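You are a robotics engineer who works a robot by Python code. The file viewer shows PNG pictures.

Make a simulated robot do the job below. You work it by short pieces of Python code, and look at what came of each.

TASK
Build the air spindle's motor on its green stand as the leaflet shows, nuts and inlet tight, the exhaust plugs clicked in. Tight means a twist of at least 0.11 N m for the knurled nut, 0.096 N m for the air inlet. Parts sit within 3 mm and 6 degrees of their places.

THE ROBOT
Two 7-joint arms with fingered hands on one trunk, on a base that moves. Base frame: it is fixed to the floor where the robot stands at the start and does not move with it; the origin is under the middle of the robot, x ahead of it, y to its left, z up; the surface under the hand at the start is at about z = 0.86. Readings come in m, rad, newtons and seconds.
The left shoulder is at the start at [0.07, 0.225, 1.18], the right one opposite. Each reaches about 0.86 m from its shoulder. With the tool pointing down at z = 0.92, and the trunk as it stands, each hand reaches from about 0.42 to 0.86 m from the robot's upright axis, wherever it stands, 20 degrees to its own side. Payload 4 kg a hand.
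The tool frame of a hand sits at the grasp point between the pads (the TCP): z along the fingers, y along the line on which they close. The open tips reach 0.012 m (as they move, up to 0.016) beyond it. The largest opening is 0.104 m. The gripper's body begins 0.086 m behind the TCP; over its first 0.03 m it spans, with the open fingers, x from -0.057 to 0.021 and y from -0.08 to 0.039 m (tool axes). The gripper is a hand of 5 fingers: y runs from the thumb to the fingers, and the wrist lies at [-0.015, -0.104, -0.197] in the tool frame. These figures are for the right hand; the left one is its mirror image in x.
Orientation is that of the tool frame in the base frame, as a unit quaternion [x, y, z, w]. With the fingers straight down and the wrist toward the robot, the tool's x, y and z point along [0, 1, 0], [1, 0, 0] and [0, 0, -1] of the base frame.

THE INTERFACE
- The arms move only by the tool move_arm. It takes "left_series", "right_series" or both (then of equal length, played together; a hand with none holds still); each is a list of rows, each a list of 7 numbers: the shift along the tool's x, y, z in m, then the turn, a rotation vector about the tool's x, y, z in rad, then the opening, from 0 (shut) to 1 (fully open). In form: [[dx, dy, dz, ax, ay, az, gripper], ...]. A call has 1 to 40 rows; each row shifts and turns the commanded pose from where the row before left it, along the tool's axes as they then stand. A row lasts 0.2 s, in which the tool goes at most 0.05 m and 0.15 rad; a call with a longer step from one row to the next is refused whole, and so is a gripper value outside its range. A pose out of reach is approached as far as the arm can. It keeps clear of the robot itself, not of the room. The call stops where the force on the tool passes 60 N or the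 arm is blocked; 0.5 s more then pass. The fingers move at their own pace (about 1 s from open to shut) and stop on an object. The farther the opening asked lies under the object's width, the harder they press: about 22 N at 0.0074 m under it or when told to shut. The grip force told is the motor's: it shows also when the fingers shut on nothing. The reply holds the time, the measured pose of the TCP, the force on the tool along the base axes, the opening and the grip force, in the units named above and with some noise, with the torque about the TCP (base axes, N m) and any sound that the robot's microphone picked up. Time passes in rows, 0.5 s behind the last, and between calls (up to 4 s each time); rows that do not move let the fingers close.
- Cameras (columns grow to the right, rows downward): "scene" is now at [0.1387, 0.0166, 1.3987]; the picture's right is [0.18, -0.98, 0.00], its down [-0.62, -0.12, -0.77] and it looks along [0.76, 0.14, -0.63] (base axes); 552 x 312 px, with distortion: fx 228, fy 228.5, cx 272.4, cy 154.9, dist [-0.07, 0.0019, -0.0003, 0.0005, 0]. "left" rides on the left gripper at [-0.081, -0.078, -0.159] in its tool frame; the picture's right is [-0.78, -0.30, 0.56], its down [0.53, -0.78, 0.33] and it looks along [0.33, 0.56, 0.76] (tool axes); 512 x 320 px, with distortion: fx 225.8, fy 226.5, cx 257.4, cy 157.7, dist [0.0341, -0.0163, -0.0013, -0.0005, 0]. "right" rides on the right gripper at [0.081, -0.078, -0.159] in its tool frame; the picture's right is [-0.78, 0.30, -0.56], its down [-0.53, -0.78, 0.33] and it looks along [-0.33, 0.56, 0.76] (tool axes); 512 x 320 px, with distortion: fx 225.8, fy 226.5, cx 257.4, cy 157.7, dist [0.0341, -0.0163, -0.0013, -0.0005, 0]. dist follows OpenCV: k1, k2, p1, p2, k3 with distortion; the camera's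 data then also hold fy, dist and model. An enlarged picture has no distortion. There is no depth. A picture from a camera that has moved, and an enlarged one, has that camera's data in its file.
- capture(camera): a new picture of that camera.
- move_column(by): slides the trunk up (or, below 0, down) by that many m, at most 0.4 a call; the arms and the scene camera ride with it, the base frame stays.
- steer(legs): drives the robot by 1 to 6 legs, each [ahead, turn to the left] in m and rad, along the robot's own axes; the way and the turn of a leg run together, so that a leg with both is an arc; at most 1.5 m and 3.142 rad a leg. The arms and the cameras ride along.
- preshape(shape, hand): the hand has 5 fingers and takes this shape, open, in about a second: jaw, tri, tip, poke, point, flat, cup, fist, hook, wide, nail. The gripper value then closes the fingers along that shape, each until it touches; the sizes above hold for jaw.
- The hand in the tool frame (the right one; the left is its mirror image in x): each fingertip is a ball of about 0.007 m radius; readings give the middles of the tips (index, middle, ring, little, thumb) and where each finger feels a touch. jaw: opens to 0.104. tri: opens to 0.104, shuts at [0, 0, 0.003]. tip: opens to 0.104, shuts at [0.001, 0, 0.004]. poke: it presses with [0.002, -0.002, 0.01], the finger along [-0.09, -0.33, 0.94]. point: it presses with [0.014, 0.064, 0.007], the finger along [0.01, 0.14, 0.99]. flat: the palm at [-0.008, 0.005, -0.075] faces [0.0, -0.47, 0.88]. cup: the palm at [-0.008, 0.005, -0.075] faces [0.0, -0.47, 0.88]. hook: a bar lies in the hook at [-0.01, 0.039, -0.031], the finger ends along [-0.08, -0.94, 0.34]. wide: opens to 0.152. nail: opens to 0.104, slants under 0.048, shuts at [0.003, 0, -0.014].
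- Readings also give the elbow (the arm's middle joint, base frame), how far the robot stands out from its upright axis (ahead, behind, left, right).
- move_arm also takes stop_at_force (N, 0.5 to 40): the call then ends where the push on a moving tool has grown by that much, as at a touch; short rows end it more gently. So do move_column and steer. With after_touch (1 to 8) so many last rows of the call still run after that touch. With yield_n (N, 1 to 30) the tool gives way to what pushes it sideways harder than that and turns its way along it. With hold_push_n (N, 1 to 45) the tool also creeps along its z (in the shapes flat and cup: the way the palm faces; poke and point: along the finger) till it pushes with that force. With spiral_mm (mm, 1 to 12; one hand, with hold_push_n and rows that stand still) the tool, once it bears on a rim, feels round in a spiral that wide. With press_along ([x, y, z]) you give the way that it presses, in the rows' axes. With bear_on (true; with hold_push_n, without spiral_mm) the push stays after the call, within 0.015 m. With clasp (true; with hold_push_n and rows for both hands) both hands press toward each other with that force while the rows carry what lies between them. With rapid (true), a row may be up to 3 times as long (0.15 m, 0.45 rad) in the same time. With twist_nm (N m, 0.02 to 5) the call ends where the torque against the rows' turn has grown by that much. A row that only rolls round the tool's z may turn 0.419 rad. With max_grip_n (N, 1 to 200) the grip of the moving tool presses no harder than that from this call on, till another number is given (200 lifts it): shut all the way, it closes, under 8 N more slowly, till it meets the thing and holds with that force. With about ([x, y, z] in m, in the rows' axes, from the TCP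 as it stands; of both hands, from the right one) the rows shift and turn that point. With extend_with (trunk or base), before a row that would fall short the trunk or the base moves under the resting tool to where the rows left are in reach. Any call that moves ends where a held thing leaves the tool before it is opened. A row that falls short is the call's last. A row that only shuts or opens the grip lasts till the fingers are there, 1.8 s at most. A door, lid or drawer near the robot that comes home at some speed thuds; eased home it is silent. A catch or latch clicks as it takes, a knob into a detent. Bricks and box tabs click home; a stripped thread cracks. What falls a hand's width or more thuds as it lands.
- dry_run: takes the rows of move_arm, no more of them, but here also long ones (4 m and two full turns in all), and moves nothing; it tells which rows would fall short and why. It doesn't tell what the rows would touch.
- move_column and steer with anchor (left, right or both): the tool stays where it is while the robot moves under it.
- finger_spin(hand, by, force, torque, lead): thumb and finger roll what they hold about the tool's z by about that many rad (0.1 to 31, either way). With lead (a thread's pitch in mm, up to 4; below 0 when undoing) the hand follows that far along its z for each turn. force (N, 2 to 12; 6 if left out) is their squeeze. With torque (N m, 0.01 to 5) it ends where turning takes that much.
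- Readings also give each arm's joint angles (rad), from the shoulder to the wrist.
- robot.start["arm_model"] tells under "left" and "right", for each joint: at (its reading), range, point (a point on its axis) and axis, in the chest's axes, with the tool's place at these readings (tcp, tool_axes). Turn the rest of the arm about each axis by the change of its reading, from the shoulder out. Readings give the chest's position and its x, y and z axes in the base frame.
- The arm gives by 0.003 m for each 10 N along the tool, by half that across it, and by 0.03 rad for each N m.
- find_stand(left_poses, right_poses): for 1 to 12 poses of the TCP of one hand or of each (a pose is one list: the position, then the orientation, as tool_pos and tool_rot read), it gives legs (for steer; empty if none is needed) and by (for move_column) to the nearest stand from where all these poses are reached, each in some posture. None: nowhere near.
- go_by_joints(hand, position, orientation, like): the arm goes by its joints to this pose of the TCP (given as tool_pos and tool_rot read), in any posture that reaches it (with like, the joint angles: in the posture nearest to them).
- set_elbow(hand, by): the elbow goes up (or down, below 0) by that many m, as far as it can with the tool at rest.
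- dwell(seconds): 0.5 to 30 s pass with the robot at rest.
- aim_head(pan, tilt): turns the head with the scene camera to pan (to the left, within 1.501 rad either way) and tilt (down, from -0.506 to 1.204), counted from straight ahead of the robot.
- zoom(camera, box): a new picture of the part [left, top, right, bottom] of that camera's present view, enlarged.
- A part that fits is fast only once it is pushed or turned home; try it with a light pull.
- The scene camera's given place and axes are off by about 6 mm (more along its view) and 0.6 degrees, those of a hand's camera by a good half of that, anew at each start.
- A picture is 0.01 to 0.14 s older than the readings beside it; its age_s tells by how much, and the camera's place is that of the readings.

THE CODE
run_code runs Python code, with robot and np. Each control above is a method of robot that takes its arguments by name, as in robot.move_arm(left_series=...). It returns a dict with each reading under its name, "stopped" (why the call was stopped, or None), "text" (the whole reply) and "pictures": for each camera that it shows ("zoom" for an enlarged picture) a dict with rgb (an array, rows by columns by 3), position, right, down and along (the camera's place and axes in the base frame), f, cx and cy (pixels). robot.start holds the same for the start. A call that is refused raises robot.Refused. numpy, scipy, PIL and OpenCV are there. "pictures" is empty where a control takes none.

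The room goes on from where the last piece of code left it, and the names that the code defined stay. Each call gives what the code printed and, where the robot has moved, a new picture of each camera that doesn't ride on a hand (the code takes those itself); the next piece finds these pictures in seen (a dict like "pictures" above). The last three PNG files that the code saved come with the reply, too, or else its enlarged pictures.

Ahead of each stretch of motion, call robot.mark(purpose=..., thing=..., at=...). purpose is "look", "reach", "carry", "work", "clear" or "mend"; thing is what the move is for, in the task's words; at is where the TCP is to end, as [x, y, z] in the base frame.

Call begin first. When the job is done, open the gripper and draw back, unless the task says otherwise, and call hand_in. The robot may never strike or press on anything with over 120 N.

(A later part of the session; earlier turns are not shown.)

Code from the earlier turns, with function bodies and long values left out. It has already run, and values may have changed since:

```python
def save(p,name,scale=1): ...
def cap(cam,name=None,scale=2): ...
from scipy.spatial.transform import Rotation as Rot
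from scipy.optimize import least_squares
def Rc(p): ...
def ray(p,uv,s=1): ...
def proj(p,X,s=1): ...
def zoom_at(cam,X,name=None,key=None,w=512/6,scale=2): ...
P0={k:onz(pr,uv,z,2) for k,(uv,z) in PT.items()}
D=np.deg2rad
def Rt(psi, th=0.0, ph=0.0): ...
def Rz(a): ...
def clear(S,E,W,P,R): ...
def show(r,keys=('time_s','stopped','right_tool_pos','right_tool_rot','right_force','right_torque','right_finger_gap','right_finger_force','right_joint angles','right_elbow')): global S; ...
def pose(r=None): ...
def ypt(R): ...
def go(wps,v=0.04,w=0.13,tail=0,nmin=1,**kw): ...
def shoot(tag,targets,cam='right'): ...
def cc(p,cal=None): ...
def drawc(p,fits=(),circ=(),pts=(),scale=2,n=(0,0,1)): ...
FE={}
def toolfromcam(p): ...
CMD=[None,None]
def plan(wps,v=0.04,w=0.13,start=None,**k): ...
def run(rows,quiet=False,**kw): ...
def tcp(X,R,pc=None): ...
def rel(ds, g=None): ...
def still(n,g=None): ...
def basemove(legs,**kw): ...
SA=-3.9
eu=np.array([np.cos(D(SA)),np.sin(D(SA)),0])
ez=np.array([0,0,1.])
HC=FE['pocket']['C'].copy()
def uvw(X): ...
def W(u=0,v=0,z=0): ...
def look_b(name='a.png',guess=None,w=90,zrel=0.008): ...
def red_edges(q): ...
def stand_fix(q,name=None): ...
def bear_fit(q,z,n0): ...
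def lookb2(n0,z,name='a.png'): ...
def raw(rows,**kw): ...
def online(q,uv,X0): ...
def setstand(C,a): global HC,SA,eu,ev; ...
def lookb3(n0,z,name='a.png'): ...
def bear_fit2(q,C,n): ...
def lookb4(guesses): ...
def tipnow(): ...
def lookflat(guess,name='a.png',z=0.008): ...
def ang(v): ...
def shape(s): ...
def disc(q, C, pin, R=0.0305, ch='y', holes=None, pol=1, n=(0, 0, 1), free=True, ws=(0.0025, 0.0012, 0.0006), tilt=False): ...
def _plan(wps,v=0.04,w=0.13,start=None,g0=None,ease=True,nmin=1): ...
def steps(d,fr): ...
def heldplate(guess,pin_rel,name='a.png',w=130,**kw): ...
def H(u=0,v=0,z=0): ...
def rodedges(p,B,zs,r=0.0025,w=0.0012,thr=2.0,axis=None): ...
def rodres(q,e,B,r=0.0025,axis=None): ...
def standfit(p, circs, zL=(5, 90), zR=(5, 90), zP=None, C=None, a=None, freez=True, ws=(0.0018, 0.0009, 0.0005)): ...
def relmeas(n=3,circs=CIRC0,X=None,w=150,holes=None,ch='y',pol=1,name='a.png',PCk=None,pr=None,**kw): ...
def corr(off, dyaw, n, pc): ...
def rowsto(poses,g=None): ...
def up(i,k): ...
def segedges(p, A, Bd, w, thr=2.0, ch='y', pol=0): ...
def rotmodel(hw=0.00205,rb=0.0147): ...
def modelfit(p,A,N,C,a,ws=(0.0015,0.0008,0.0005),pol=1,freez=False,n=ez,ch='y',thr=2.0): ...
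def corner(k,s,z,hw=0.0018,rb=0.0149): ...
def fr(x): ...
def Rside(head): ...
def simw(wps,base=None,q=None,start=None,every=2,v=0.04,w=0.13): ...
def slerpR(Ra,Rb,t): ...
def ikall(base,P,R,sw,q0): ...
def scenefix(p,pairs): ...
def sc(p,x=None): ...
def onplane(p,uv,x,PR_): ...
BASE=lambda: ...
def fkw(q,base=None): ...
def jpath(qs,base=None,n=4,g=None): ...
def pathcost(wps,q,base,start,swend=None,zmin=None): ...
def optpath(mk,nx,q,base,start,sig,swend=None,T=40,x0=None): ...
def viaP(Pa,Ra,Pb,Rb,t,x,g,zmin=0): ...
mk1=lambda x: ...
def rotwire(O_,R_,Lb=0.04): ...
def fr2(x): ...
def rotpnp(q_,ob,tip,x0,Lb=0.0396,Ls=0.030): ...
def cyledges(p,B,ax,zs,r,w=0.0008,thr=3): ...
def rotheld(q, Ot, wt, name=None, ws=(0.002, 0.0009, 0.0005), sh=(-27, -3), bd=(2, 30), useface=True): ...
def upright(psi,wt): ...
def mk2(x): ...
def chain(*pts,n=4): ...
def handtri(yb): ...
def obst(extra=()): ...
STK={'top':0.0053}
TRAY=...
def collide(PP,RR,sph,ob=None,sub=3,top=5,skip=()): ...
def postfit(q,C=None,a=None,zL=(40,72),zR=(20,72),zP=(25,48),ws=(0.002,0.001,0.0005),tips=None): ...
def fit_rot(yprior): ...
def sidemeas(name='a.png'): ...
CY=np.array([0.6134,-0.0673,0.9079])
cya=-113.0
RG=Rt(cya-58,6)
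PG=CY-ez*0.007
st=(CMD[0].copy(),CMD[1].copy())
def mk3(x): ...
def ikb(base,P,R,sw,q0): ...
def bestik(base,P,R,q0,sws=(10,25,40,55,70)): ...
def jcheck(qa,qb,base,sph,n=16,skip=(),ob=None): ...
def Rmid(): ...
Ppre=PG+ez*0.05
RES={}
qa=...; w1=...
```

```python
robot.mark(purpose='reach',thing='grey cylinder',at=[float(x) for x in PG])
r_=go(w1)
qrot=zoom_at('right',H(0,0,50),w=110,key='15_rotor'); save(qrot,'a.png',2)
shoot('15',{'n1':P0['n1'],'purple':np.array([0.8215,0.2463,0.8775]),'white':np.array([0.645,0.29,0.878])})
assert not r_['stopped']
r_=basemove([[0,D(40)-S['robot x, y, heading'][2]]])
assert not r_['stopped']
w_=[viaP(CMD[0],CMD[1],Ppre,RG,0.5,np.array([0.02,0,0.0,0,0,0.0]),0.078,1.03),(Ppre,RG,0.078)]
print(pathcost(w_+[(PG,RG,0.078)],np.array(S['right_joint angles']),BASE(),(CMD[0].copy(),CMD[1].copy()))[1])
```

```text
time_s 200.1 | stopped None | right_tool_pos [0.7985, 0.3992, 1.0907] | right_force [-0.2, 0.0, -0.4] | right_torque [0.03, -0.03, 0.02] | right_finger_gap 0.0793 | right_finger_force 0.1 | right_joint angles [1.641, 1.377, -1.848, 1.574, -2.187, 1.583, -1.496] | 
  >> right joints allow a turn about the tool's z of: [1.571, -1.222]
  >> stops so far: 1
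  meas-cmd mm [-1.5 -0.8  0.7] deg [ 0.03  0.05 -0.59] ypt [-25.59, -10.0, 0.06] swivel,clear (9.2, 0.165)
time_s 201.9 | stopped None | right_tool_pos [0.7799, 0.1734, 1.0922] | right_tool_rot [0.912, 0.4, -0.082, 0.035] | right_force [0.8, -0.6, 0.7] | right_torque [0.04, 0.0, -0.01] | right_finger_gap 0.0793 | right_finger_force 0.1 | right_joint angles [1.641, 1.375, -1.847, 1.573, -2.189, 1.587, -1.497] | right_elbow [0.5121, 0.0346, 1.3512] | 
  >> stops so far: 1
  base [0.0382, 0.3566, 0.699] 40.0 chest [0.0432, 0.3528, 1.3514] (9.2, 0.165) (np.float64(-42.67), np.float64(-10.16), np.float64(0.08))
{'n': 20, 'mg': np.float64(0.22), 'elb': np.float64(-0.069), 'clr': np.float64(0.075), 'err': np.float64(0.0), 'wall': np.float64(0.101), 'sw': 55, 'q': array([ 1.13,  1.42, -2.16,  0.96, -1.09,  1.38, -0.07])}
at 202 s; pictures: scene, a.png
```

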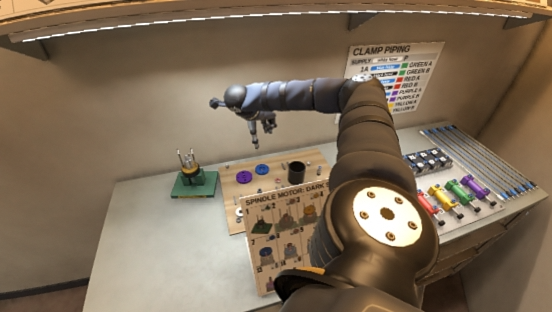

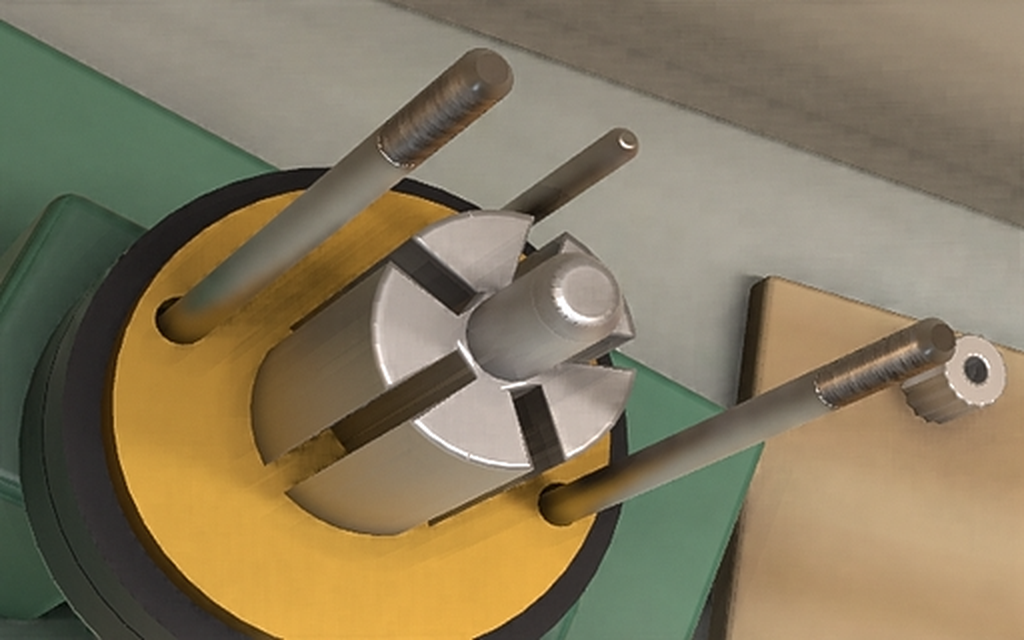

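```python
shoot('16',{'sleeve':np.array([0.742,0.049,0.93]),'v3':np.array([0.617,0.13,0.9]),'v5':np.array([0.612,0.055,0.9]),'v1':np.array([0.622,0.2,0.9]),'b1':FE['b1']['C'],'p1':P0['p1']})
r_=go(w_,tail=1); print(r_['right_fingertips'])
CYH=[(0.025,90,0.0029,0),(0.025,-90,0.0029,0),(0.025,0,0.0025,0),(0.0023,180,0.01788,0)]
q=zoom_at('right',CY,w=130,key='17_cyl'); f=disc(q,CY,cya,holes=CYH); print(f['C'],f['pin'],f['cnt'])
Pq,Rq=toolfromcam(q); print(Pq,ypt(Rq))
save({'rgb':drawc(q,[f],circ=[(f['C'],0.03)])},'a.png'); cap('right','b.png')
shoot('17',{'p1':P0['p1'],'p2':P0['p2'],'v5':np.array([0.612,0.055,0.9]),'v4':np.array([0.614,0.09,0.9])});
```

```text
not in view v1
time_s 206.3 | stopped None | right_tool_pos [0.6125, -0.0681, 0.9534] | right_force [0.5, -0.2, 1.0] | right_torque [0.02, -0.02, -0.01] | right_finger_gap 0.0793 | right_finger_force 0.1 | right_joint angles [1.131, 1.573, -1.92, 1.103, -1.274, 1.525, 0.007] | 
  >> right joints allow a turn about the tool's z of: [5.934, -4.538]
  >> stops so far: 1
  meas-cmd mm [-0.9 -0.8  2.5] deg [ 0.07 -0.1  -0.22] ypt [-171.22, 5.94, 0.11] swivel,clear (41.0, 0.094)
[[0.0084, 0.0457, 0.0038], [-0.0094, 0.0453, 0.0035], [-0.0253, -0.0072, -0.056], [-0.0357, -0.0083, -0.0621], [0.0002, -0.0478, 0.0023]]
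[ 0.6129 -0.0678  0.9069] -112.90719926292968 [48, 48, 48, 96]
[ 0.6125 -0.0693  0.9518] (np.float64(-171.18), np.float64(6.01), np.float64(0.13))
at 206 s; pictures: scene, a.png, b.png
```

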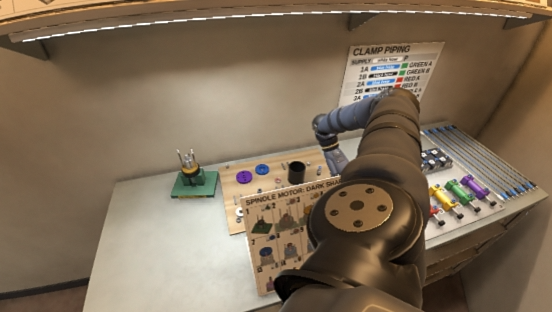

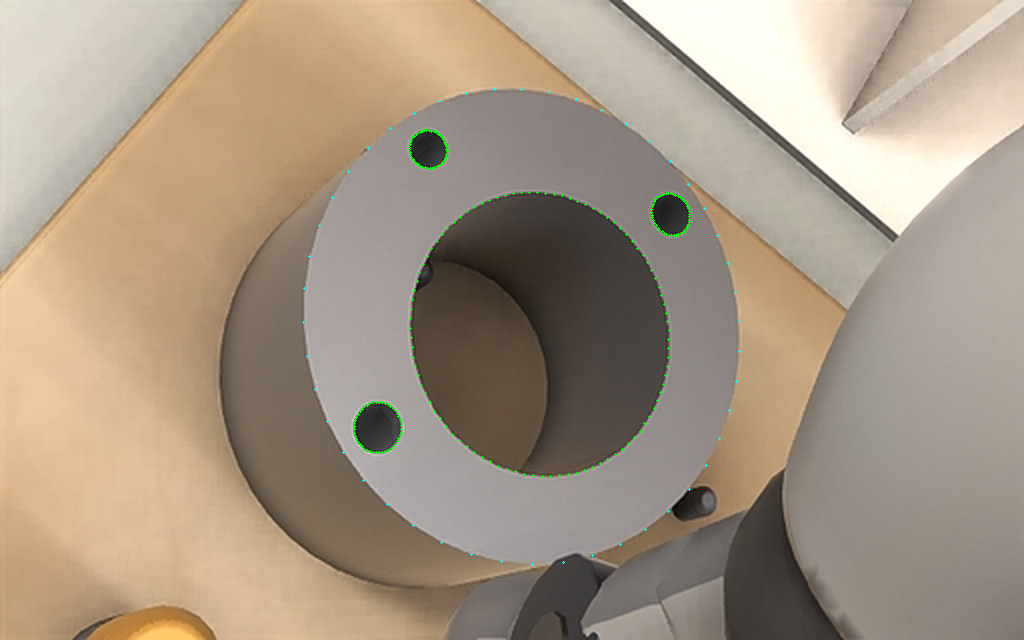

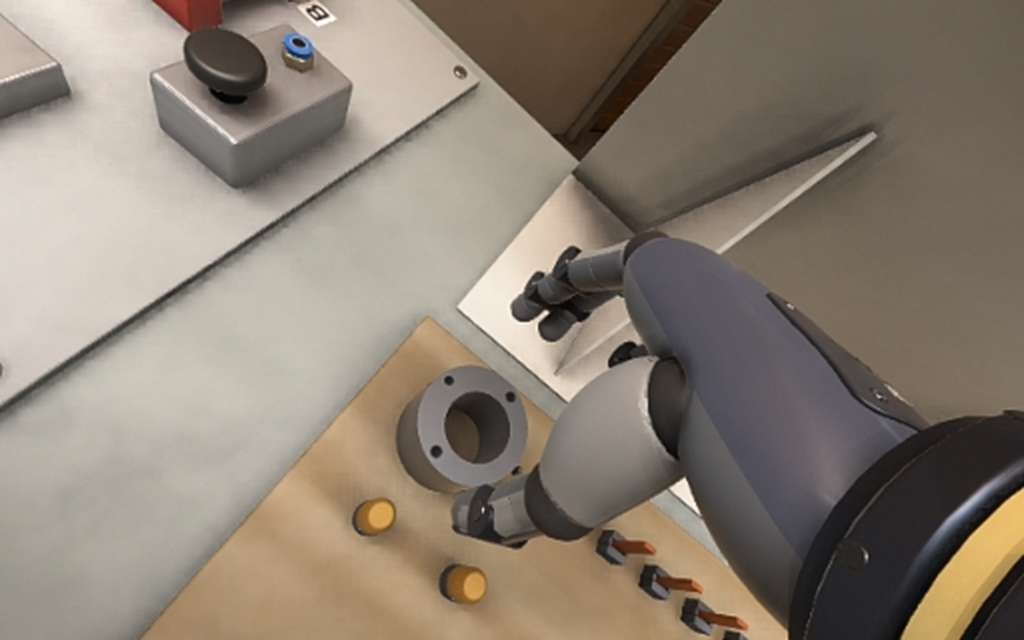

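```python
dd=f['C']-ez*0.0095-Rq[:,2]*0.0035-Pq
r_=run(rel(steps(dd,[0.3,0.45,0.25]),0.078)+still(1,0.0)+still(3,0.0),max_grip_n=20)
print(r_['right_fingertips'],r_.get('right_touch'))
if r_['right_finger_force']>15 and r_['right_finger_gap']>0.045:
    robot.mark(purpose='carry',thing='grey cylinder',at=[float(x) for x in H(0,0,40)])
    r_=run(rel([[0,0,0.003],[0,0,0.006],[0,0,0.008],[0,0,0],[0,0,0]],0.0)); print(r_['right_fingertips'],r_.get('right_touch'))
def heldpart(guess,pin_rel,nt,name='a.png',w=130,**kw):
    P,R=pose(); q=zoom_at('right',P+R@np.array(guess),w=w); Pq,Rq=toolfromcam(q); psi=ypt(Rq)[0]
    f=disc(q,Pq+Rq@np.array(guess),psi+pin_rel,n=Rq@nt,tilt=True,**kw)
    ct=Rq.T@(f['C']-Pq); nt=Rq.T@f['n']
    print('centre in tool mm',(ct*1e3).round(2),'n in tool',nt.round(4),'n world',f['n'].round(4),'pin rel',round(f['pin']-psi,2),f['cnt'])
    if name: save({'rgb':drawc(q,[f])},name)
    return f,ct,nt,f['pin']-psi,q
nt0=RG.T@ez
hp=heldpart(np.array([0,0,0.0035])+nt0*0.0095,58,nt0,holes=CYH)
```

```text
time_s 209.3 | stopped None | right_tool_pos [0.6123, -0.066, 0.9007] | right_force [-0.2, -0.2, 0.0] | right_torque [0.03, -0.06, 0.0] | right_finger_gap 0.0506 | right_finger_force 19.7 | right_joint angles [1.098, 1.419, -2.124, 0.949, -1.087, 1.375, -0.072] | 
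  >> right_mean force: [-0.8, 0.18, 0.2]
  >> right_touch: [[0.0079, 0.028, 0.0043], [-0.0069, 0.028, 0.0032], -, -, [0.0014, -0.0299, 0.0031]]
  >> right joints allow a turn about the tool's z of: [2.967, -2.269]
  >> stops so far: 1
  meas-cmd mm [-1.2 -0.2 -0.1] deg [ 0.05 -0.06  0.02] ypt [-171.06, 5.94, 0.1] swivel,clear (54.6, 0.074)
[[0.0098, 0.0318, 0.004], [-0.0089, 0.0338, 0.0045], [-0.0252, -0.0072, -0.0598], [-0.0362, -0.0085, -0.065], [-0.0006, -0.0349, 0.0034]] [[0.0079, 0.028, 0.0043], [-0.0069, 0.028, 0.0032], None, None, [0.0014, -0.0299, 0.0031]]
time_s 210.6 | stopped None | right_tool_pos [0.6138, -0.0656, 0.9157] | right_force [-0.1, 0.3, -5.1] | right_torque [-0.1, -0.02, 0.0] | right_finger_gap 0.0496 | right_finger_force 20.4 | right_joint angles [1.154, 1.475, -2.096, 1.011, -1.159, 1.421, -0.038] | 
  >> right_mean force: [-0.33, 0.14, -4.68]
  >> right_touch: [[0.0074, 0.0281, 0.0038], [-0.0081, 0.0274, 0.0046], -, -, [-0.0006, -0.0303, 0.0033]]
  >> right joints allow a turn about the tool's z of: [5.411, -2.269]
  >> stops so far: 1
  meas-cmd mm [ 0.7  0.3 -2.1] deg [-0.06  0.04  0.01] ypt [-171.06, 6.02, 0.02] swivel,clear (49.7, 0.081)
[[0.0082, 0.0319, 0.004], [-0.0094, 0.0323, 0.0045], [-0.0251, -0.0045, -0.0659], [-0.0374, -0.0056, -0.0706], [-0.0006, -0.0349, 0.0034]] [[0.0074, 0.0281, 0.0038], [-0.0081, 0.0274, 0.0046], None, None, [-0.0006, -0.0303, 0.0033]]
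centre in tool mm [ 0.11 -0.22 -7.98] n in tool [ 0.104  -0.0052 -0.9946] n world [0.0044 0.001  1.    ] pin rel 57.93 [48, 48, 48, 81]
at 211 s; pictures: scene, a.png
```

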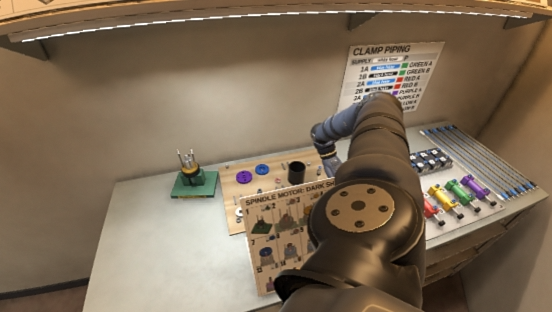

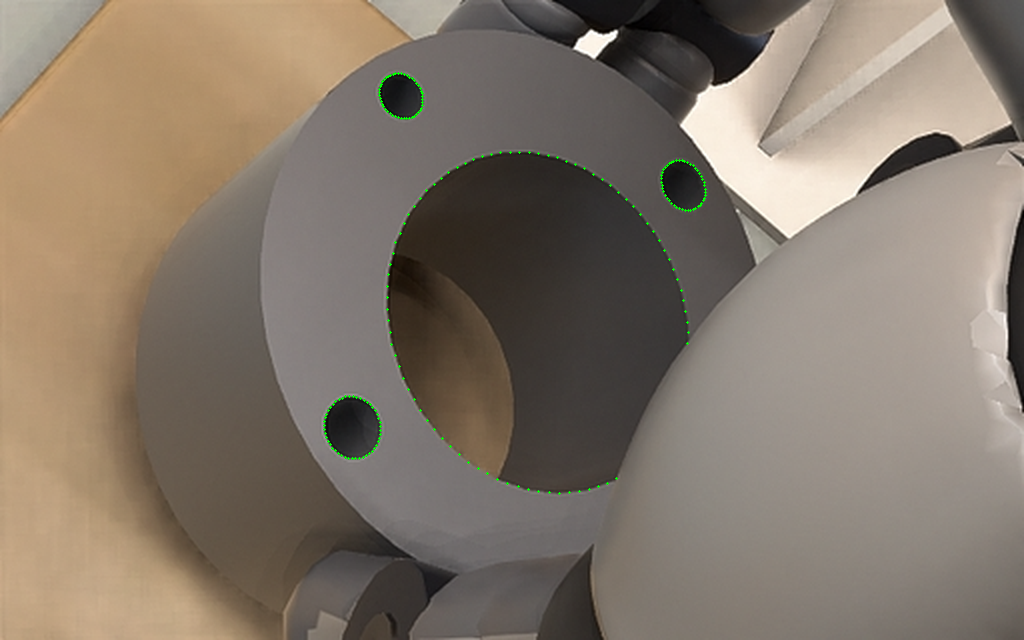

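```python
PCc=hp[1].copy(); ntc=hp[2].copy(); prel=hp[3]
def level(psi,nt,th0=0):
    R=Rt(psi,th0); return Rot.align_vectors([ez],[R@nt])[0].as_matrix()@R
RS=level(SA-prel,ntc,6); print(ypt(RS))
CYS=np.array([np.r_[PCc-ntc*z+0.02*np.array([np.cos(a),np.sin(a),0]),0.011] for z in(0.01,0.03) for a in np.arange(0,6.28,0.785)])
SPH=np.vstack([handtri(32),CYS]); TRAY.pop('cyl',None); STK['top']=0.0053
w1=[(CMD[0]+[0,0,0.035],CMD[1],0.),(CMD[0]+[0.012,0.012,0.095],Rot.from_rotvec([0,0,D(10)]).as_matrix()@CMD[1],0.)]
oo=simw(w1,every=2); qa=oo[-1][0]
B_=(0.0425,0.353,50,1.352); Pa,Ra,_=fkw(qa,B_); PH=tcp(H(0,0,147),RS,PCc)
mk5=lambda Pa,Ra:[viaP(Pa,Ra,PH,RS,0.55,np.array([0,0,0.035,0,0,0]),0.),(PH+[-0.012,-0.03,0.010],RS,0.),(PH,RS,0.)]
w_=mk5(Pa,Ra); oo=simw(w_+[(tcp(H(0,0,45),RS,PCc),RS,0.)],base=B_,q=qa,start=(Pa,Ra),every=2); rows,PP,RR=plan(w_,start=(Pa,Ra)); print(collide(PP,RR,SPH,top=4))
print(collide([PH,tcp(H(0,0,45),RS,PCc)],[RS,RS],handtri(32),sub=30,top=4))
```

```text
(np.float64(-75.49), np.float64(5.97), np.float64(0.3))
0 [ 0.613 -0.066  0.934]   q [ 1.2   1.53 -2.07  1.06 -1.22  1.47 -0.01] sw 45 clr 0.087 err 0.0000 elbow [ 0.47 -0.01  1.33]
2 [ 0.62  -0.059  0.997]   q [ 1.33  1.67 -1.91  1.25 -1.47  1.67 -0.  ] sw 29 clr 0.090 err 0.0000 elbow [ 0.44 -0.03  1.35]
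3 [ 0.625 -0.054  1.013]   q [ 1.36  1.68 -1.87  1.29 -1.52  1.73 -0.02] sw 25 clr 0.090 err 0.0000 elbow [ 0.44 -0.04  1.35]
0 [0.693 0.068 1.023]   q [ 1.37  1.67 -1.84  1.31 -1.55  1.76 -0.02] sw 23 clr 0.140 err 0.0000 elbow [0.5  0.04 1.35]
2 [0.721 0.135 1.056]   q [ 1.44  1.56 -1.76  1.37 -1.66  1.89 -0.07] sw 15 clr 0.157 err 0.0000 elbow [0.53 0.07 1.35]
4 [0.749 0.201 1.082]   q [ 1.49  1.43 -1.72  1.36 -1.75  1.96 -0.18] sw 10 clr 0.159 err 0.0000 elbow [0.55 0.1  1.34]
6 [0.776 0.265 1.098]   q [ 1.53  1.28 -1.71  1.3  -1.84  1.98 -0.33] sw 8 clr 0.160 err 0.0000 elbow [0.57 0.15 1.34]
8 [0.802 0.325 1.107]   q [ 1.56  1.14 -1.72  1.22 -1.92  1.93 -0.52] sw 7 clr 0.162 err 0.0000 elbow [0.58 0.19 1.35]
10 [0.827 0.385 1.112]   q [ 1.58  1.   -1.74  1.11 -2.    1.85 -0.73] sw 8 clr 0.164 err 0.0000 elbow [0.59 0.24 1.35]
12 [0.851 0.444 1.1  ]   q [ 1.54  0.8  -1.75  0.84 -2.02  1.74 -0.88] sw 10 clr 0.158 err 0.0000 elbow [0.59 0.31 1.34]
14 [0.851 0.444 1.028]   q [ 1.41  0.74 -1.75  0.74 -2.    1.61 -0.86] sw 13 clr 0.128 err 0.0000 elbow [0.58 0.32 1.31]
15 [0.851 0.444 1.001]   q [ 1.36  0.7  -1.75  0.67 -2.    1.56 -0.86] sw 14 clr 0.115 err 0.0000 elbow [0.58 0.33 1.29]
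[('rodR', np.float64(9.9), 13, [-17.0, 14.0, 22.0]), ('rodL', np.float64(12.9), 13, [11.0, -14.0, 22.0]), ('sleeve', np.float64(38.3), 1, [-3.0, -20.0, 22.0]), ('pin', np.float64(54.9), 13, [11.0, 14.0, 22.0])]
[('rodR', np.float64(2.7), 1, [-9.0, 32.0, 4.0]), ('rodL', np.float64(7.4), 1, [0.0, -33.0, 3.0]), ('pin', np.float64(12.9), 1, [9.0, 32.0, 4.0]), ('housing', np.float64(19.7), 1, [-9.0, 32.0, 4.0])]
at 211 s; pictures: none, as the robot has not moved
```

```python
w1=[(CMD[0]+[0,0,0.035],CMD[1],0.),(CMD[0]+[0.015,0.02,0.095],Rot.from_rotvec([0,0,D(25)]).as_matrix()@CMD[1],0.)]
oo=simw(w1,every=3); qa=oo[-1][0]; Pa,Ra,_=fkw(qa,B_)
mk5=lambda Pa,Ra:[viaP(Pa,Ra,PH,RS,0.55,np.array([0.01,0,0.025,0,0,0.25]),0.),(PH+[-0.012,-0.035,0.012],RS,0.),(PH,RS,0.)]
w_=mk5(Pa,Ra); c_,inf=pathcost(w_,qa,B_,(Pa,Ra)); print(inf); rows,PP,RR=plan(w_,start=(Pa,Ra)); print(collide(PP,RR,SPH,top=4))
assert inf['mg']>0.1
r_=go(w1); assert not r_['stopped']
r_=basemove([[0,D(50)-S['robot x, y, heading'][2]]]); assert not r_['stopped']
r_=go(mk5(CMD[0].copy(),CMD[1].copy()),v=0.035,tail=1); print(r_.get('right_touch'))
hp=heldpart(PCc,prel,ntc,holes=CYH)
q=zoom_at('right',H(0,0,70),w=190); save(q,'b.png',2)
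qs=zoom_at('scene',H(0,0,90),w=60); save(qs,'c.png',2)
```

```text
0 [ 0.613 -0.066  0.937]   q [ 1.21  1.53 -2.06  1.07 -1.23  1.48 -0.01] sw 45 clr 0.088 err 0.0000 elbow [ 0.47 -0.01  1.33]
3 [ 0.619 -0.058  1.001]   q [ 1.33  1.7  -1.89  1.34 -1.56  1.67 -0.06] sw 27 clr 0.084 err 0.0000 elbow [ 0.44 -0.04  1.35]
5 [ 0.628 -0.046  1.013]   q [ 1.35  1.71 -1.85  1.43 -1.67  1.7  -0.13] sw 24 clr 0.084 err 0.0000 elbow [ 0.43 -0.04  1.35]
{'n': 13, 'mg': np.float64(0.14), 'elb': np.float64(-0.039), 'clr': np.float64(0.134), 'err': np.float64(0.0), 'wall': np.float64(0.064), 'sw': 7, 'q': array([ 1.52,  0.8 , -1.68,  0.85, -2.06,  1.76, -0.89])}
[('rodR', np.float64(9.9), 13, [-17.0, 14.0, 22.0]), ('rodL', np.float64(12.9), 13, [11.0, -14.0, 22.0]), ('sleeve', np.float64(38.6), 1, [11.0, -14.0, 22.0]), ('pin', np.float64(54.9), 13, [11.0, 14.0, 22.0])]
time_s 212.2 | stopped None | right_tool_pos [0.6295, -0.046, 1.0128] | right_force [-0.5, -0.4, -4.8] | right_torque [0.01, 0.02, 0.02] | right_finger_gap 0.0496 | right_finger_force 19.7 | right_joint angles [1.307, 1.7, -1.822, 1.421, -1.662, 1.695, -0.134] | 
  >> right_touch: [[0.0066, 0.0287, 0.0039], [-0.0073, 0.0276, 0.0039], -, -, [-0.0003, -0.0296, 0.0033]]
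  >> right joints allow a turn about the tool's z of: [6.283, -4.712]
  >> stops so far: 1
  meas-cmd mm [ 1.4 -0.1  0. ] deg [-0.15  0.25  0.41] ypt [-145.66, 5.96, -0.23] swivel,clear (24.7, 0.086)
time_s 213.9 | stopped None | right_tool_pos [0.6881, 0.0615, 1.0103] | right_tool_rot [0.919, -0.392, 0.046, 0.02] | right_force [-0.6, -0.4, -5.3] | right_torque [0.02, 0.01, 0.01] | right_finger_gap 0.0491 | right_finger_force 19.8 | right_joint angles [1.307, 1.702, -1.822, 1.421, -1.658, 1.691, -0.134] | right_elbow [0.4955, 0.0311, 1.3525] | 
  >> right_touch: [[0.0067, 0.0276, 0.0039], [-0.0077, 0.0275, 0.0038], -, -, [0.0006, -0.0296, 0.0034]]
  >> stops so far: 1
  base [0.0425, 0.3546, 0.876] 50.2 chest [0.0435, 0.3537, 1.3516] (24.7, 0.131) (np.float64(-136.17), np.float64(5.78), np.float64(-0.01))
time_s 218.0 | stopped None | right_tool_pos [0.8506, 0.4446, 1.1036] | right_force [-0.2, -0.8, -5.2] | right_torque [0.01, 0.01, -0.01] | right_finger_gap 0.049 | right_finger_force 19.8 | right_joint angles [1.497, 0.81, -1.625, 0.866, -2.107, 1.789, -0.894] | 
  >> right_touch: [[0.0078, 0.0279, 0.0035], [-0.0091, 0.0283, 0.0043], -, -, [0.0001, -0.0301, 0.0032]]
  >> right joints allow a turn about the tool's z of: [0.349, -2.094]
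  >> stops so far: 1
  meas-cmd mm [-0.7  0.5  0.6] deg [-0.36 -0.13  0.22] ypt [-75.27, 6.0, -0.08] swivel,clear (4.5, 0.151)
[[0.0078, 0.0279, 0.0035], [-0.0091, 0.0283, 0.0043], None, None, [0.0001, -0.0301, 0.0032]]
centre in tool mm [ 0.22 -0.08 -7.48] n in tool [ 0.1068 -0.0035 -0.9943] n world [0.0007 0.005  1.    ] pin rel 57.8 [48, 48, 48, 23]
at 218 s; pictures: scene, a.png, b.png, c.png
```

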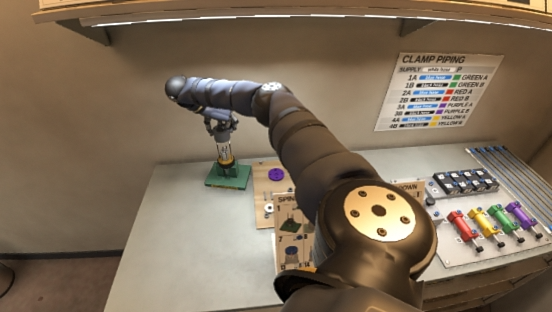

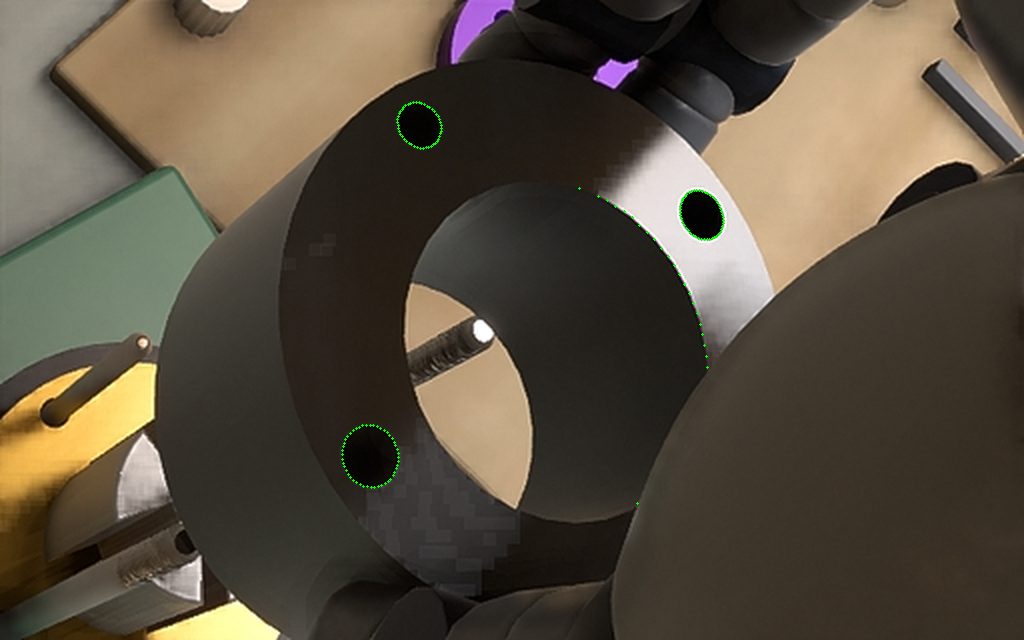

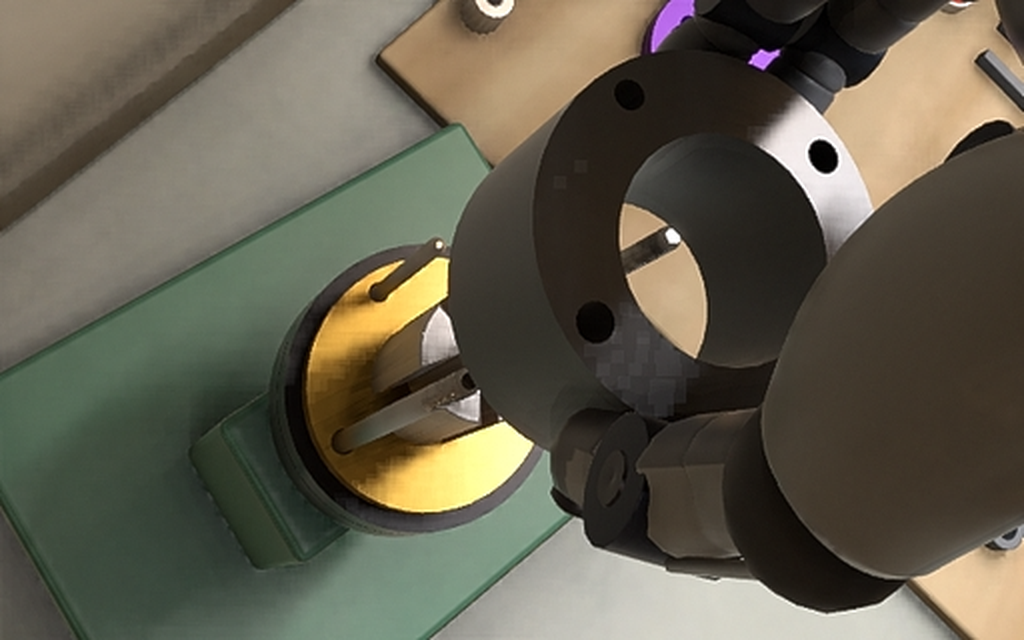

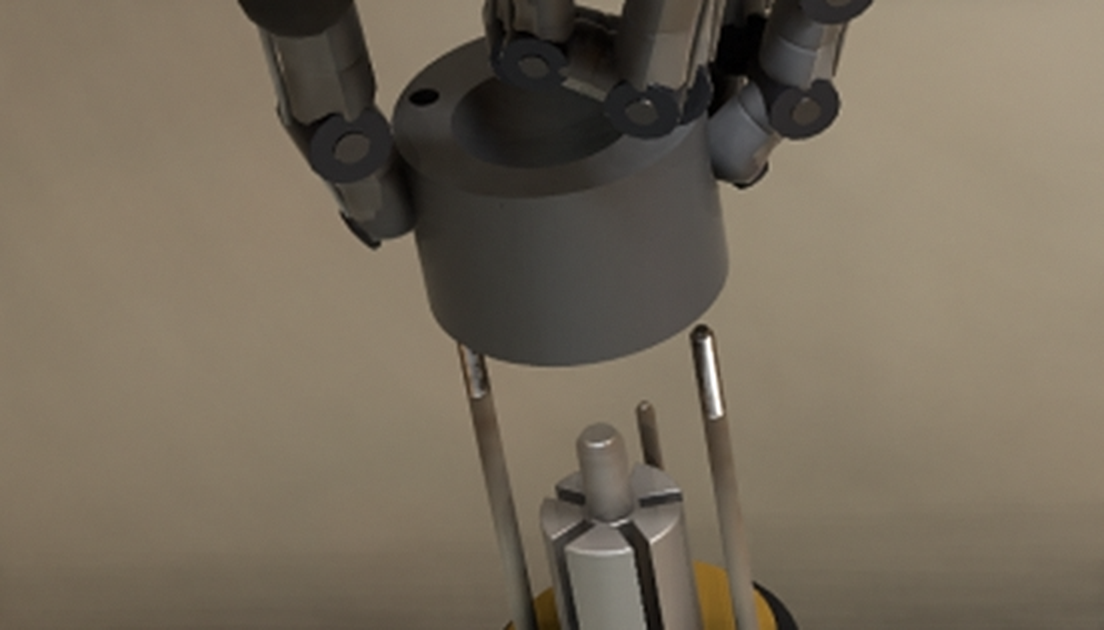

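```python
def ptsfit(q,pairs,s_=2):
    qq=cc(q)
    def f(x): 
        Q=Rz(D(x[3]*2000)); return np.r_[np.concatenate([proj(qq,HC+x[:3]+Q@W(*p),s_)-np.array(uv) for p,uv in pairs]),x[3]*2000*5]
    s=least_squares(f,np.zeros(4),x_scale=1e-3); return HC+s.x[:3],SA+s.x[3]*2000,s.fun.round(1)
C0,a0,fun=ptsfit(q,[((0,-25,95.1),(673,236)),((0,25,95.1),(467,379)),((25,0,52.7),(439,244))]); print(C0,a0,fun)
STH=[(0.025,90,0.0015,0.0951,'y',1),(0.025,-90,0.0015,0.0951,'y',-1),(0,0,0.030,0.0053,'y',-1),(0.025,0,0.0025,0.0053,'y',1),(0.025,90,0.0029,0.0053,'y',1)]
out=[]
for i in range(3):
    q=zoom_at('right',H(0,0,95),w=165); Pq,Rq=toolfromcam(q)
    fs=disc(q,C0,a0,holes=STH,ws=(0.0012,0.0008,0.0005))
    fp=disc(q,Pq+Rq@hp[1],ypt(Rq)[0]+hp[3],n=Rq@hp[2],tilt=True,holes=CYH)
    bot=fp['C']-fp['n']*0.040
    print(fs['C'].round(4),round(fs['pin'],2),fs['cnt'],'top',(uvw(fp['C']-fs['C'])*1e3).round(2),'bottom',(uvw(bot-fs['C'])*1e3).round(2),'dyaw %.2f'%(fp['pin']-fs['pin']),uvw(fp['n']).round(4),fp['cnt'])
save({'rgb':drawc(q,[fs,fp],circ=[(bot,0.030,fp['n']),(bot-0.0023*eu,0.0179,fp['n'])])},'a.png')
```

```text
[0.8495 0.4456 0.9645] -17.761338341900974 [-0.5 -0.4  1.1  0.5 -0.8 -0.2 -1. ]
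[0.8498 0.4465 0.9659] -17.47 [12, 48, 62, 37, 32] top [ -0.67  -2.04 146.05] bottom [ -0.62  -2.25 106.05] dyaw -0.18 [-0.0014  0.0052  1.    ] [48, 48, 48, 22]
[0.8498 0.4465 0.9659] -17.46 [11, 48, 62, 38, 32] top [ -0.67  -2.07 145.99] bottom [ -0.61  -2.29 105.99] dyaw -0.19 [-0.0015  0.0057  1.    ] [48, 48, 48, 23]
[0.8498 0.4465 0.9659] -17.47 [11, 48, 62, 38, 32] top [ -0.68  -2.06 146.  ] bottom [ -0.61  -2.28 106.  ] dyaw -0.17 [-0.0016  0.0055  1.    ] [48, 48, 48, 23]
at 218 s; pictures: a.png
```

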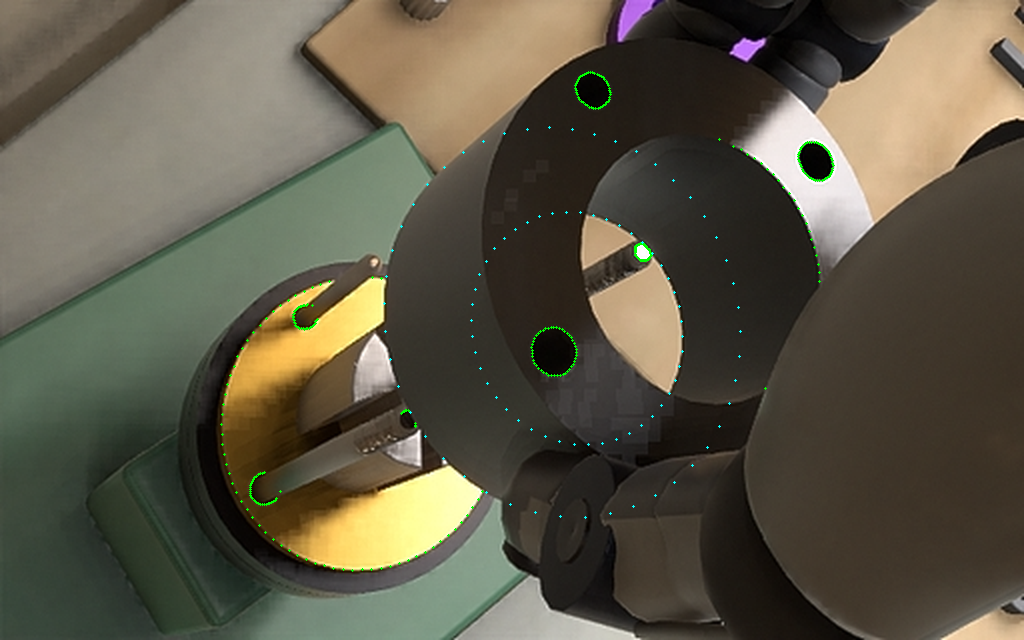

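```python
def scn(X,w=50):
    p=zoom_at('scene',X,w=w); p=dict(p); p['corr']=True; return p
def sideoff(p,items,ws=(0.002,0.001,0.0006),d0=0.0,name=None):
    # items: list of groups; a group is a list of (base point, z range mm, radius); gives each group's sideways offset in this picture
    res=[]; uvs=[]
    for grp in items:
        v=grp[0][0]-np.array(p['position']); v[2]=0; v/=np.linalg.norm(v); sd=np.cross(ez,v); d=d0
        for w in ws:
            E=[rodedges(p,B+sd*d,np.arange(z[0],z[1],1.0)*1e-3,r_,w,1.5) for B,z,r_ in grp]
            s=least_squares(lambda x:np.concatenate([rodres(p,e,B+sd*x[0],r_) for e,(B,z,r_) in zip(E,grp)]),[d],x_scale=1e-3,loss='cauchy',f_scale=0.5); d=s.x[0]
        res.append((round(d*1e3,2),[len(e) for e in E],round(float(np.median(np.abs(s.fun))),2))); uvs+=[e[:,:2] for e in E]
    if name: save({'rgb':drawc(p,[{'uv':np.vstack(uvs)}])},name)
    return res,uvw(sd).round(2)
ps=scn(H(0,0,95),55)
print(proj(ps,H(0,-25,95),2)); save(ps,'a.png',2)
```

```text
[688.2495 326.632 ]
at 218 s; pictures: a.png
```

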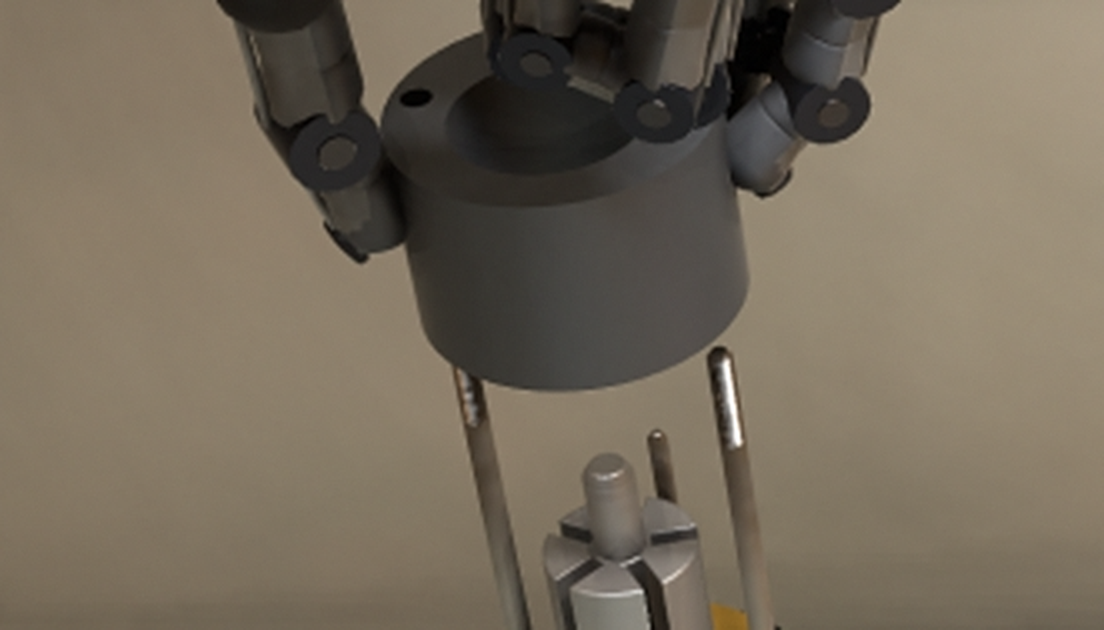

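```python
def shiftcam(p,X,uv,s_=2):
    o,d=ray(p,uv,s_); t=np.array(X)-o; t/=np.linalg.norm(t); Q=Rot.align_vectors([t],[d])[0].as_matrix(); q=dict(p)
    for k in('right','down','along'): q[k]=Q@np.array(p[k])
    q['corr']=True; return q,Rot.from_matrix(Q).as_rotvec()
ps2,sx=shiftcam(ps,H(0,-25,95.1),(718,350)); print(np.rad2deg(sx))
print(sideoff(ps2,[[(H(0,25),(50,72),0.0025),(H(0,-25),(50,72),0.0025)],[(H(0,25),(50,72),0.0025)],[(H(0,-25),(50,72),0.0025)],[(H(0,0),(108,124),0.030)],[(H(0,0),(52,60),0.005)]],ws=(0.003,0.0015,0.0008),name='a.png'))
```

```text
[ 0.2095 -0.3323  0.251 ]
([(np.float64(0.15), [44, 44], 0.2), (np.float64(0.1), [44], 0.17), (np.float64(0.21), [44], 0.17), (np.float64(-1.21), [32], 0.39), (np.float64(0.85), [14], 0.14)], array([-0.39,  0.92,  0.  ]))
at 218 s; pictures: a.png
```

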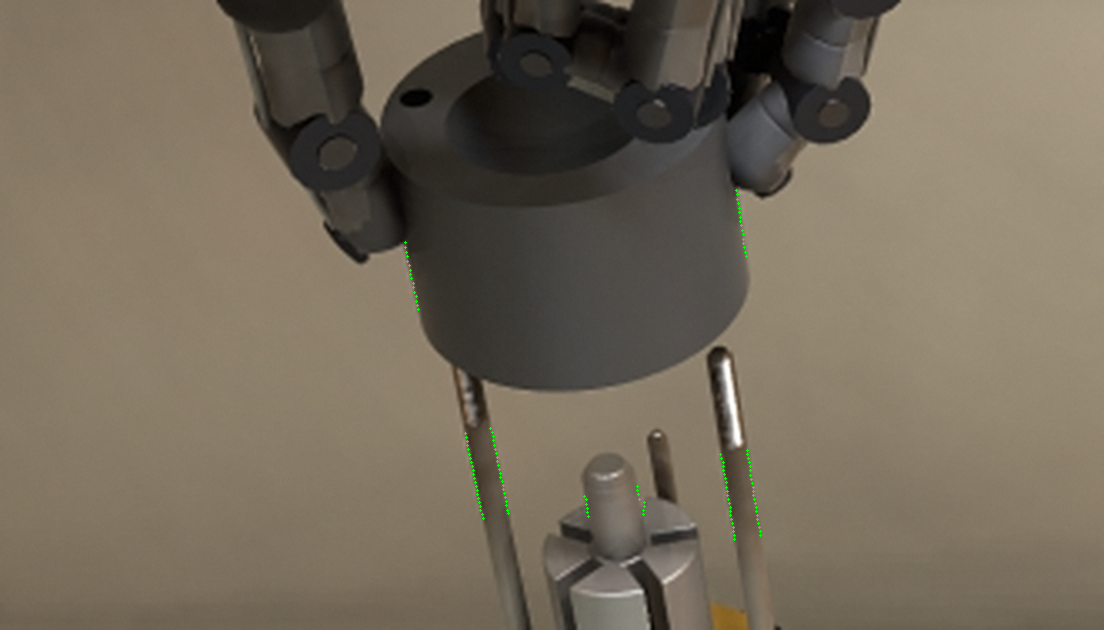

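```python
PCc=hp[1].copy(); ntc=hp[2].copy(); BOT=PCc-ntc*0.040
P2,R2=corr((-0.6,-1.8),-0.18,fp['n'],BOT)
r_=run(rowsto([(P2-ez*z*1e-3,R2) for z in(2,5,8,11,14,17,21,26,31,36,41,46)]),stop_at_force=4)
print(r_.get('right_touch'))
hp=heldpart(PCc,prel,ntc,holes=CYH,w=150); print(uvw(hp[0]['C']-HC)*1e3)
```

```text
time_s 219.9 | stopped stopped in row 7 (right hand): the force on the tool changed by as much as was asked; the commanded pose now lies on the row's line, as far along as the tool got | right_tool_pos [0.851, 0.4467, 1.0923] | right_force [-0.2, -0.4, -4.0] | right_torque [-0.02, 0.01, 0.04] | right_finger_gap 0.0487 | right_finger_force 19.5 | right_joint angles [1.477, 0.794, -1.623, 0.838, -2.103, 1.761, -0.892] | 
  >> right_touch: [[0.0068, 0.0279, 0.004], [-0.0081, 0.0288, 0.0041], -, -, [0.0004, -0.0297, 0.0026]]
  >> right joints allow a turn about the tool's z of: [0.349, -2.094]
  >> stops so far: 1
  >> stopped in row 7 (right hand): the force on the tool changed by as much as was asked; the commanded pose now lies on the row's line, as far along as the tool got
  meas-cmd mm [-1.1  1.1 35.1] deg [-0.1  -0.01 -0.14] ypt [-75.37, 6.06, 0.38] swivel,clear (4.8, 0.146)
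[[0.0068, 0.0279, 0.004], [-0.0081, 0.0288, 0.0041], None, None, [0.0004, -0.0297, 0.0026]]
centre in tool mm [-0.02  0.01 -7.34] n in tool [ 0.1118 -0.0024 -0.9937] n world [ 0.0061 -0.003   1.    ] pin rel 58.18 [48, 48, 48, 22]
[ -1.3536   2.986  136.121 ]
at 220 s; pictures: scene, a.png
```

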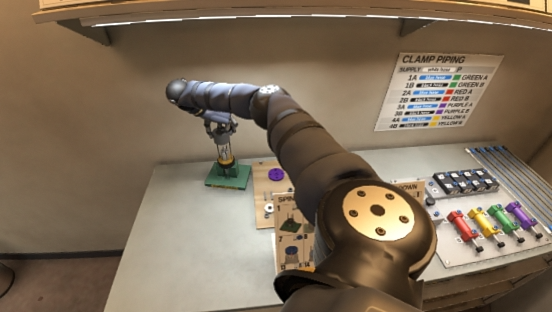

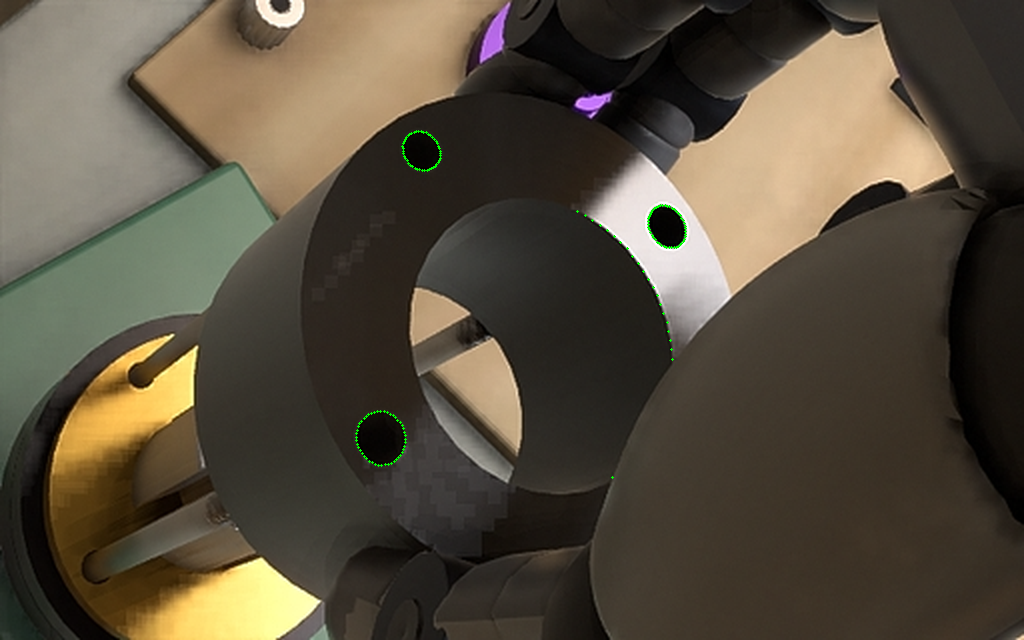

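```python
STG=[(0,0,0.030,0.0053,'y',-1),(0.025,0,0.0025,0.0053,'y',1),(0.025,90,0.0029,0.0053,'y',1)]
for i in range(2):
    q=zoom_at('right',H(0,0,85),w=175); Pq,Rq=toolfromcam(q)
    fs=disc(q,HC+[-0.0005,0.001,0],SA,holes=STG,ws=(0.002,0.001,0.0005))
    fr_=postfit(q,C=fs['C'],zL=(25,70),zR=(62,74),zP=(15,35),ws=(0.001,0.0006))
    fp=disc(q,Pq+Rq@hp[1],ypt(Rq)[0]+hp[3],n=Rq@hp[2],tilt=True,holes=CYH)
    bot=fp['C']-fp['n']*0.040
    print(fs['C'].round(4),round(fs['pin'],2),fs['cnt'],'bottom',(uvw(bot-fs['C'])*1e3).round(2),'yaw %.2f'%fp['pin'],uvw(fp['n']).round(4),'| rods',fr_['C'].round(4),fr_['cnt'],fr_['med'],(uvw(bot-fr_['C'])*1e3).round(2))
save({'rgb':drawc(q,[fs,fp,fr_],circ=[(bot,0.030,fp['n']),(bot-0.0023*eu,0.0179,fp['n'])])},'a.png')
ps=sc(scn(H(0,0,90),45),sx)
print(sideoff(ps,[[(H(0,25),(50,72),0.0025),(H(0,-25),(50,72),0.0025)],[(H(0,0),(97,113),0.030)]],ws=(0.003,0.0015,0.0008),name='b.png'))
```

```text
[0.8499 0.4461 0.9646] -17.6 [58, 37, 34] bottom [-0.42  1.31 95.51] yaw -17.28 [ 0.0069 -0.001   1.    ] | rods [0.8497 0.4456 0.9588] [90, 24, 39] [0.02, 0.03, 0.05] [ -0.4    1.78 101.31]
[0.8499 0.4461 0.9647] -17.57 [59, 38, 31] bottom [-0.42  1.33 95.47] yaw -17.28 [ 0.0069 -0.0012  1.    ] | rods [0.8497 0.4456 0.9592] [90, 24, 38] [0.01, 0.03, 0.05] [ -0.4    1.81 100.94]
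([(np.float64(0.09), [43, 44], 0.24), (np.float64(1.74), [32], 0.59)], array([-0.39,  0.92,  0.  ]))
at 220 s; pictures: a.png, b.png
```

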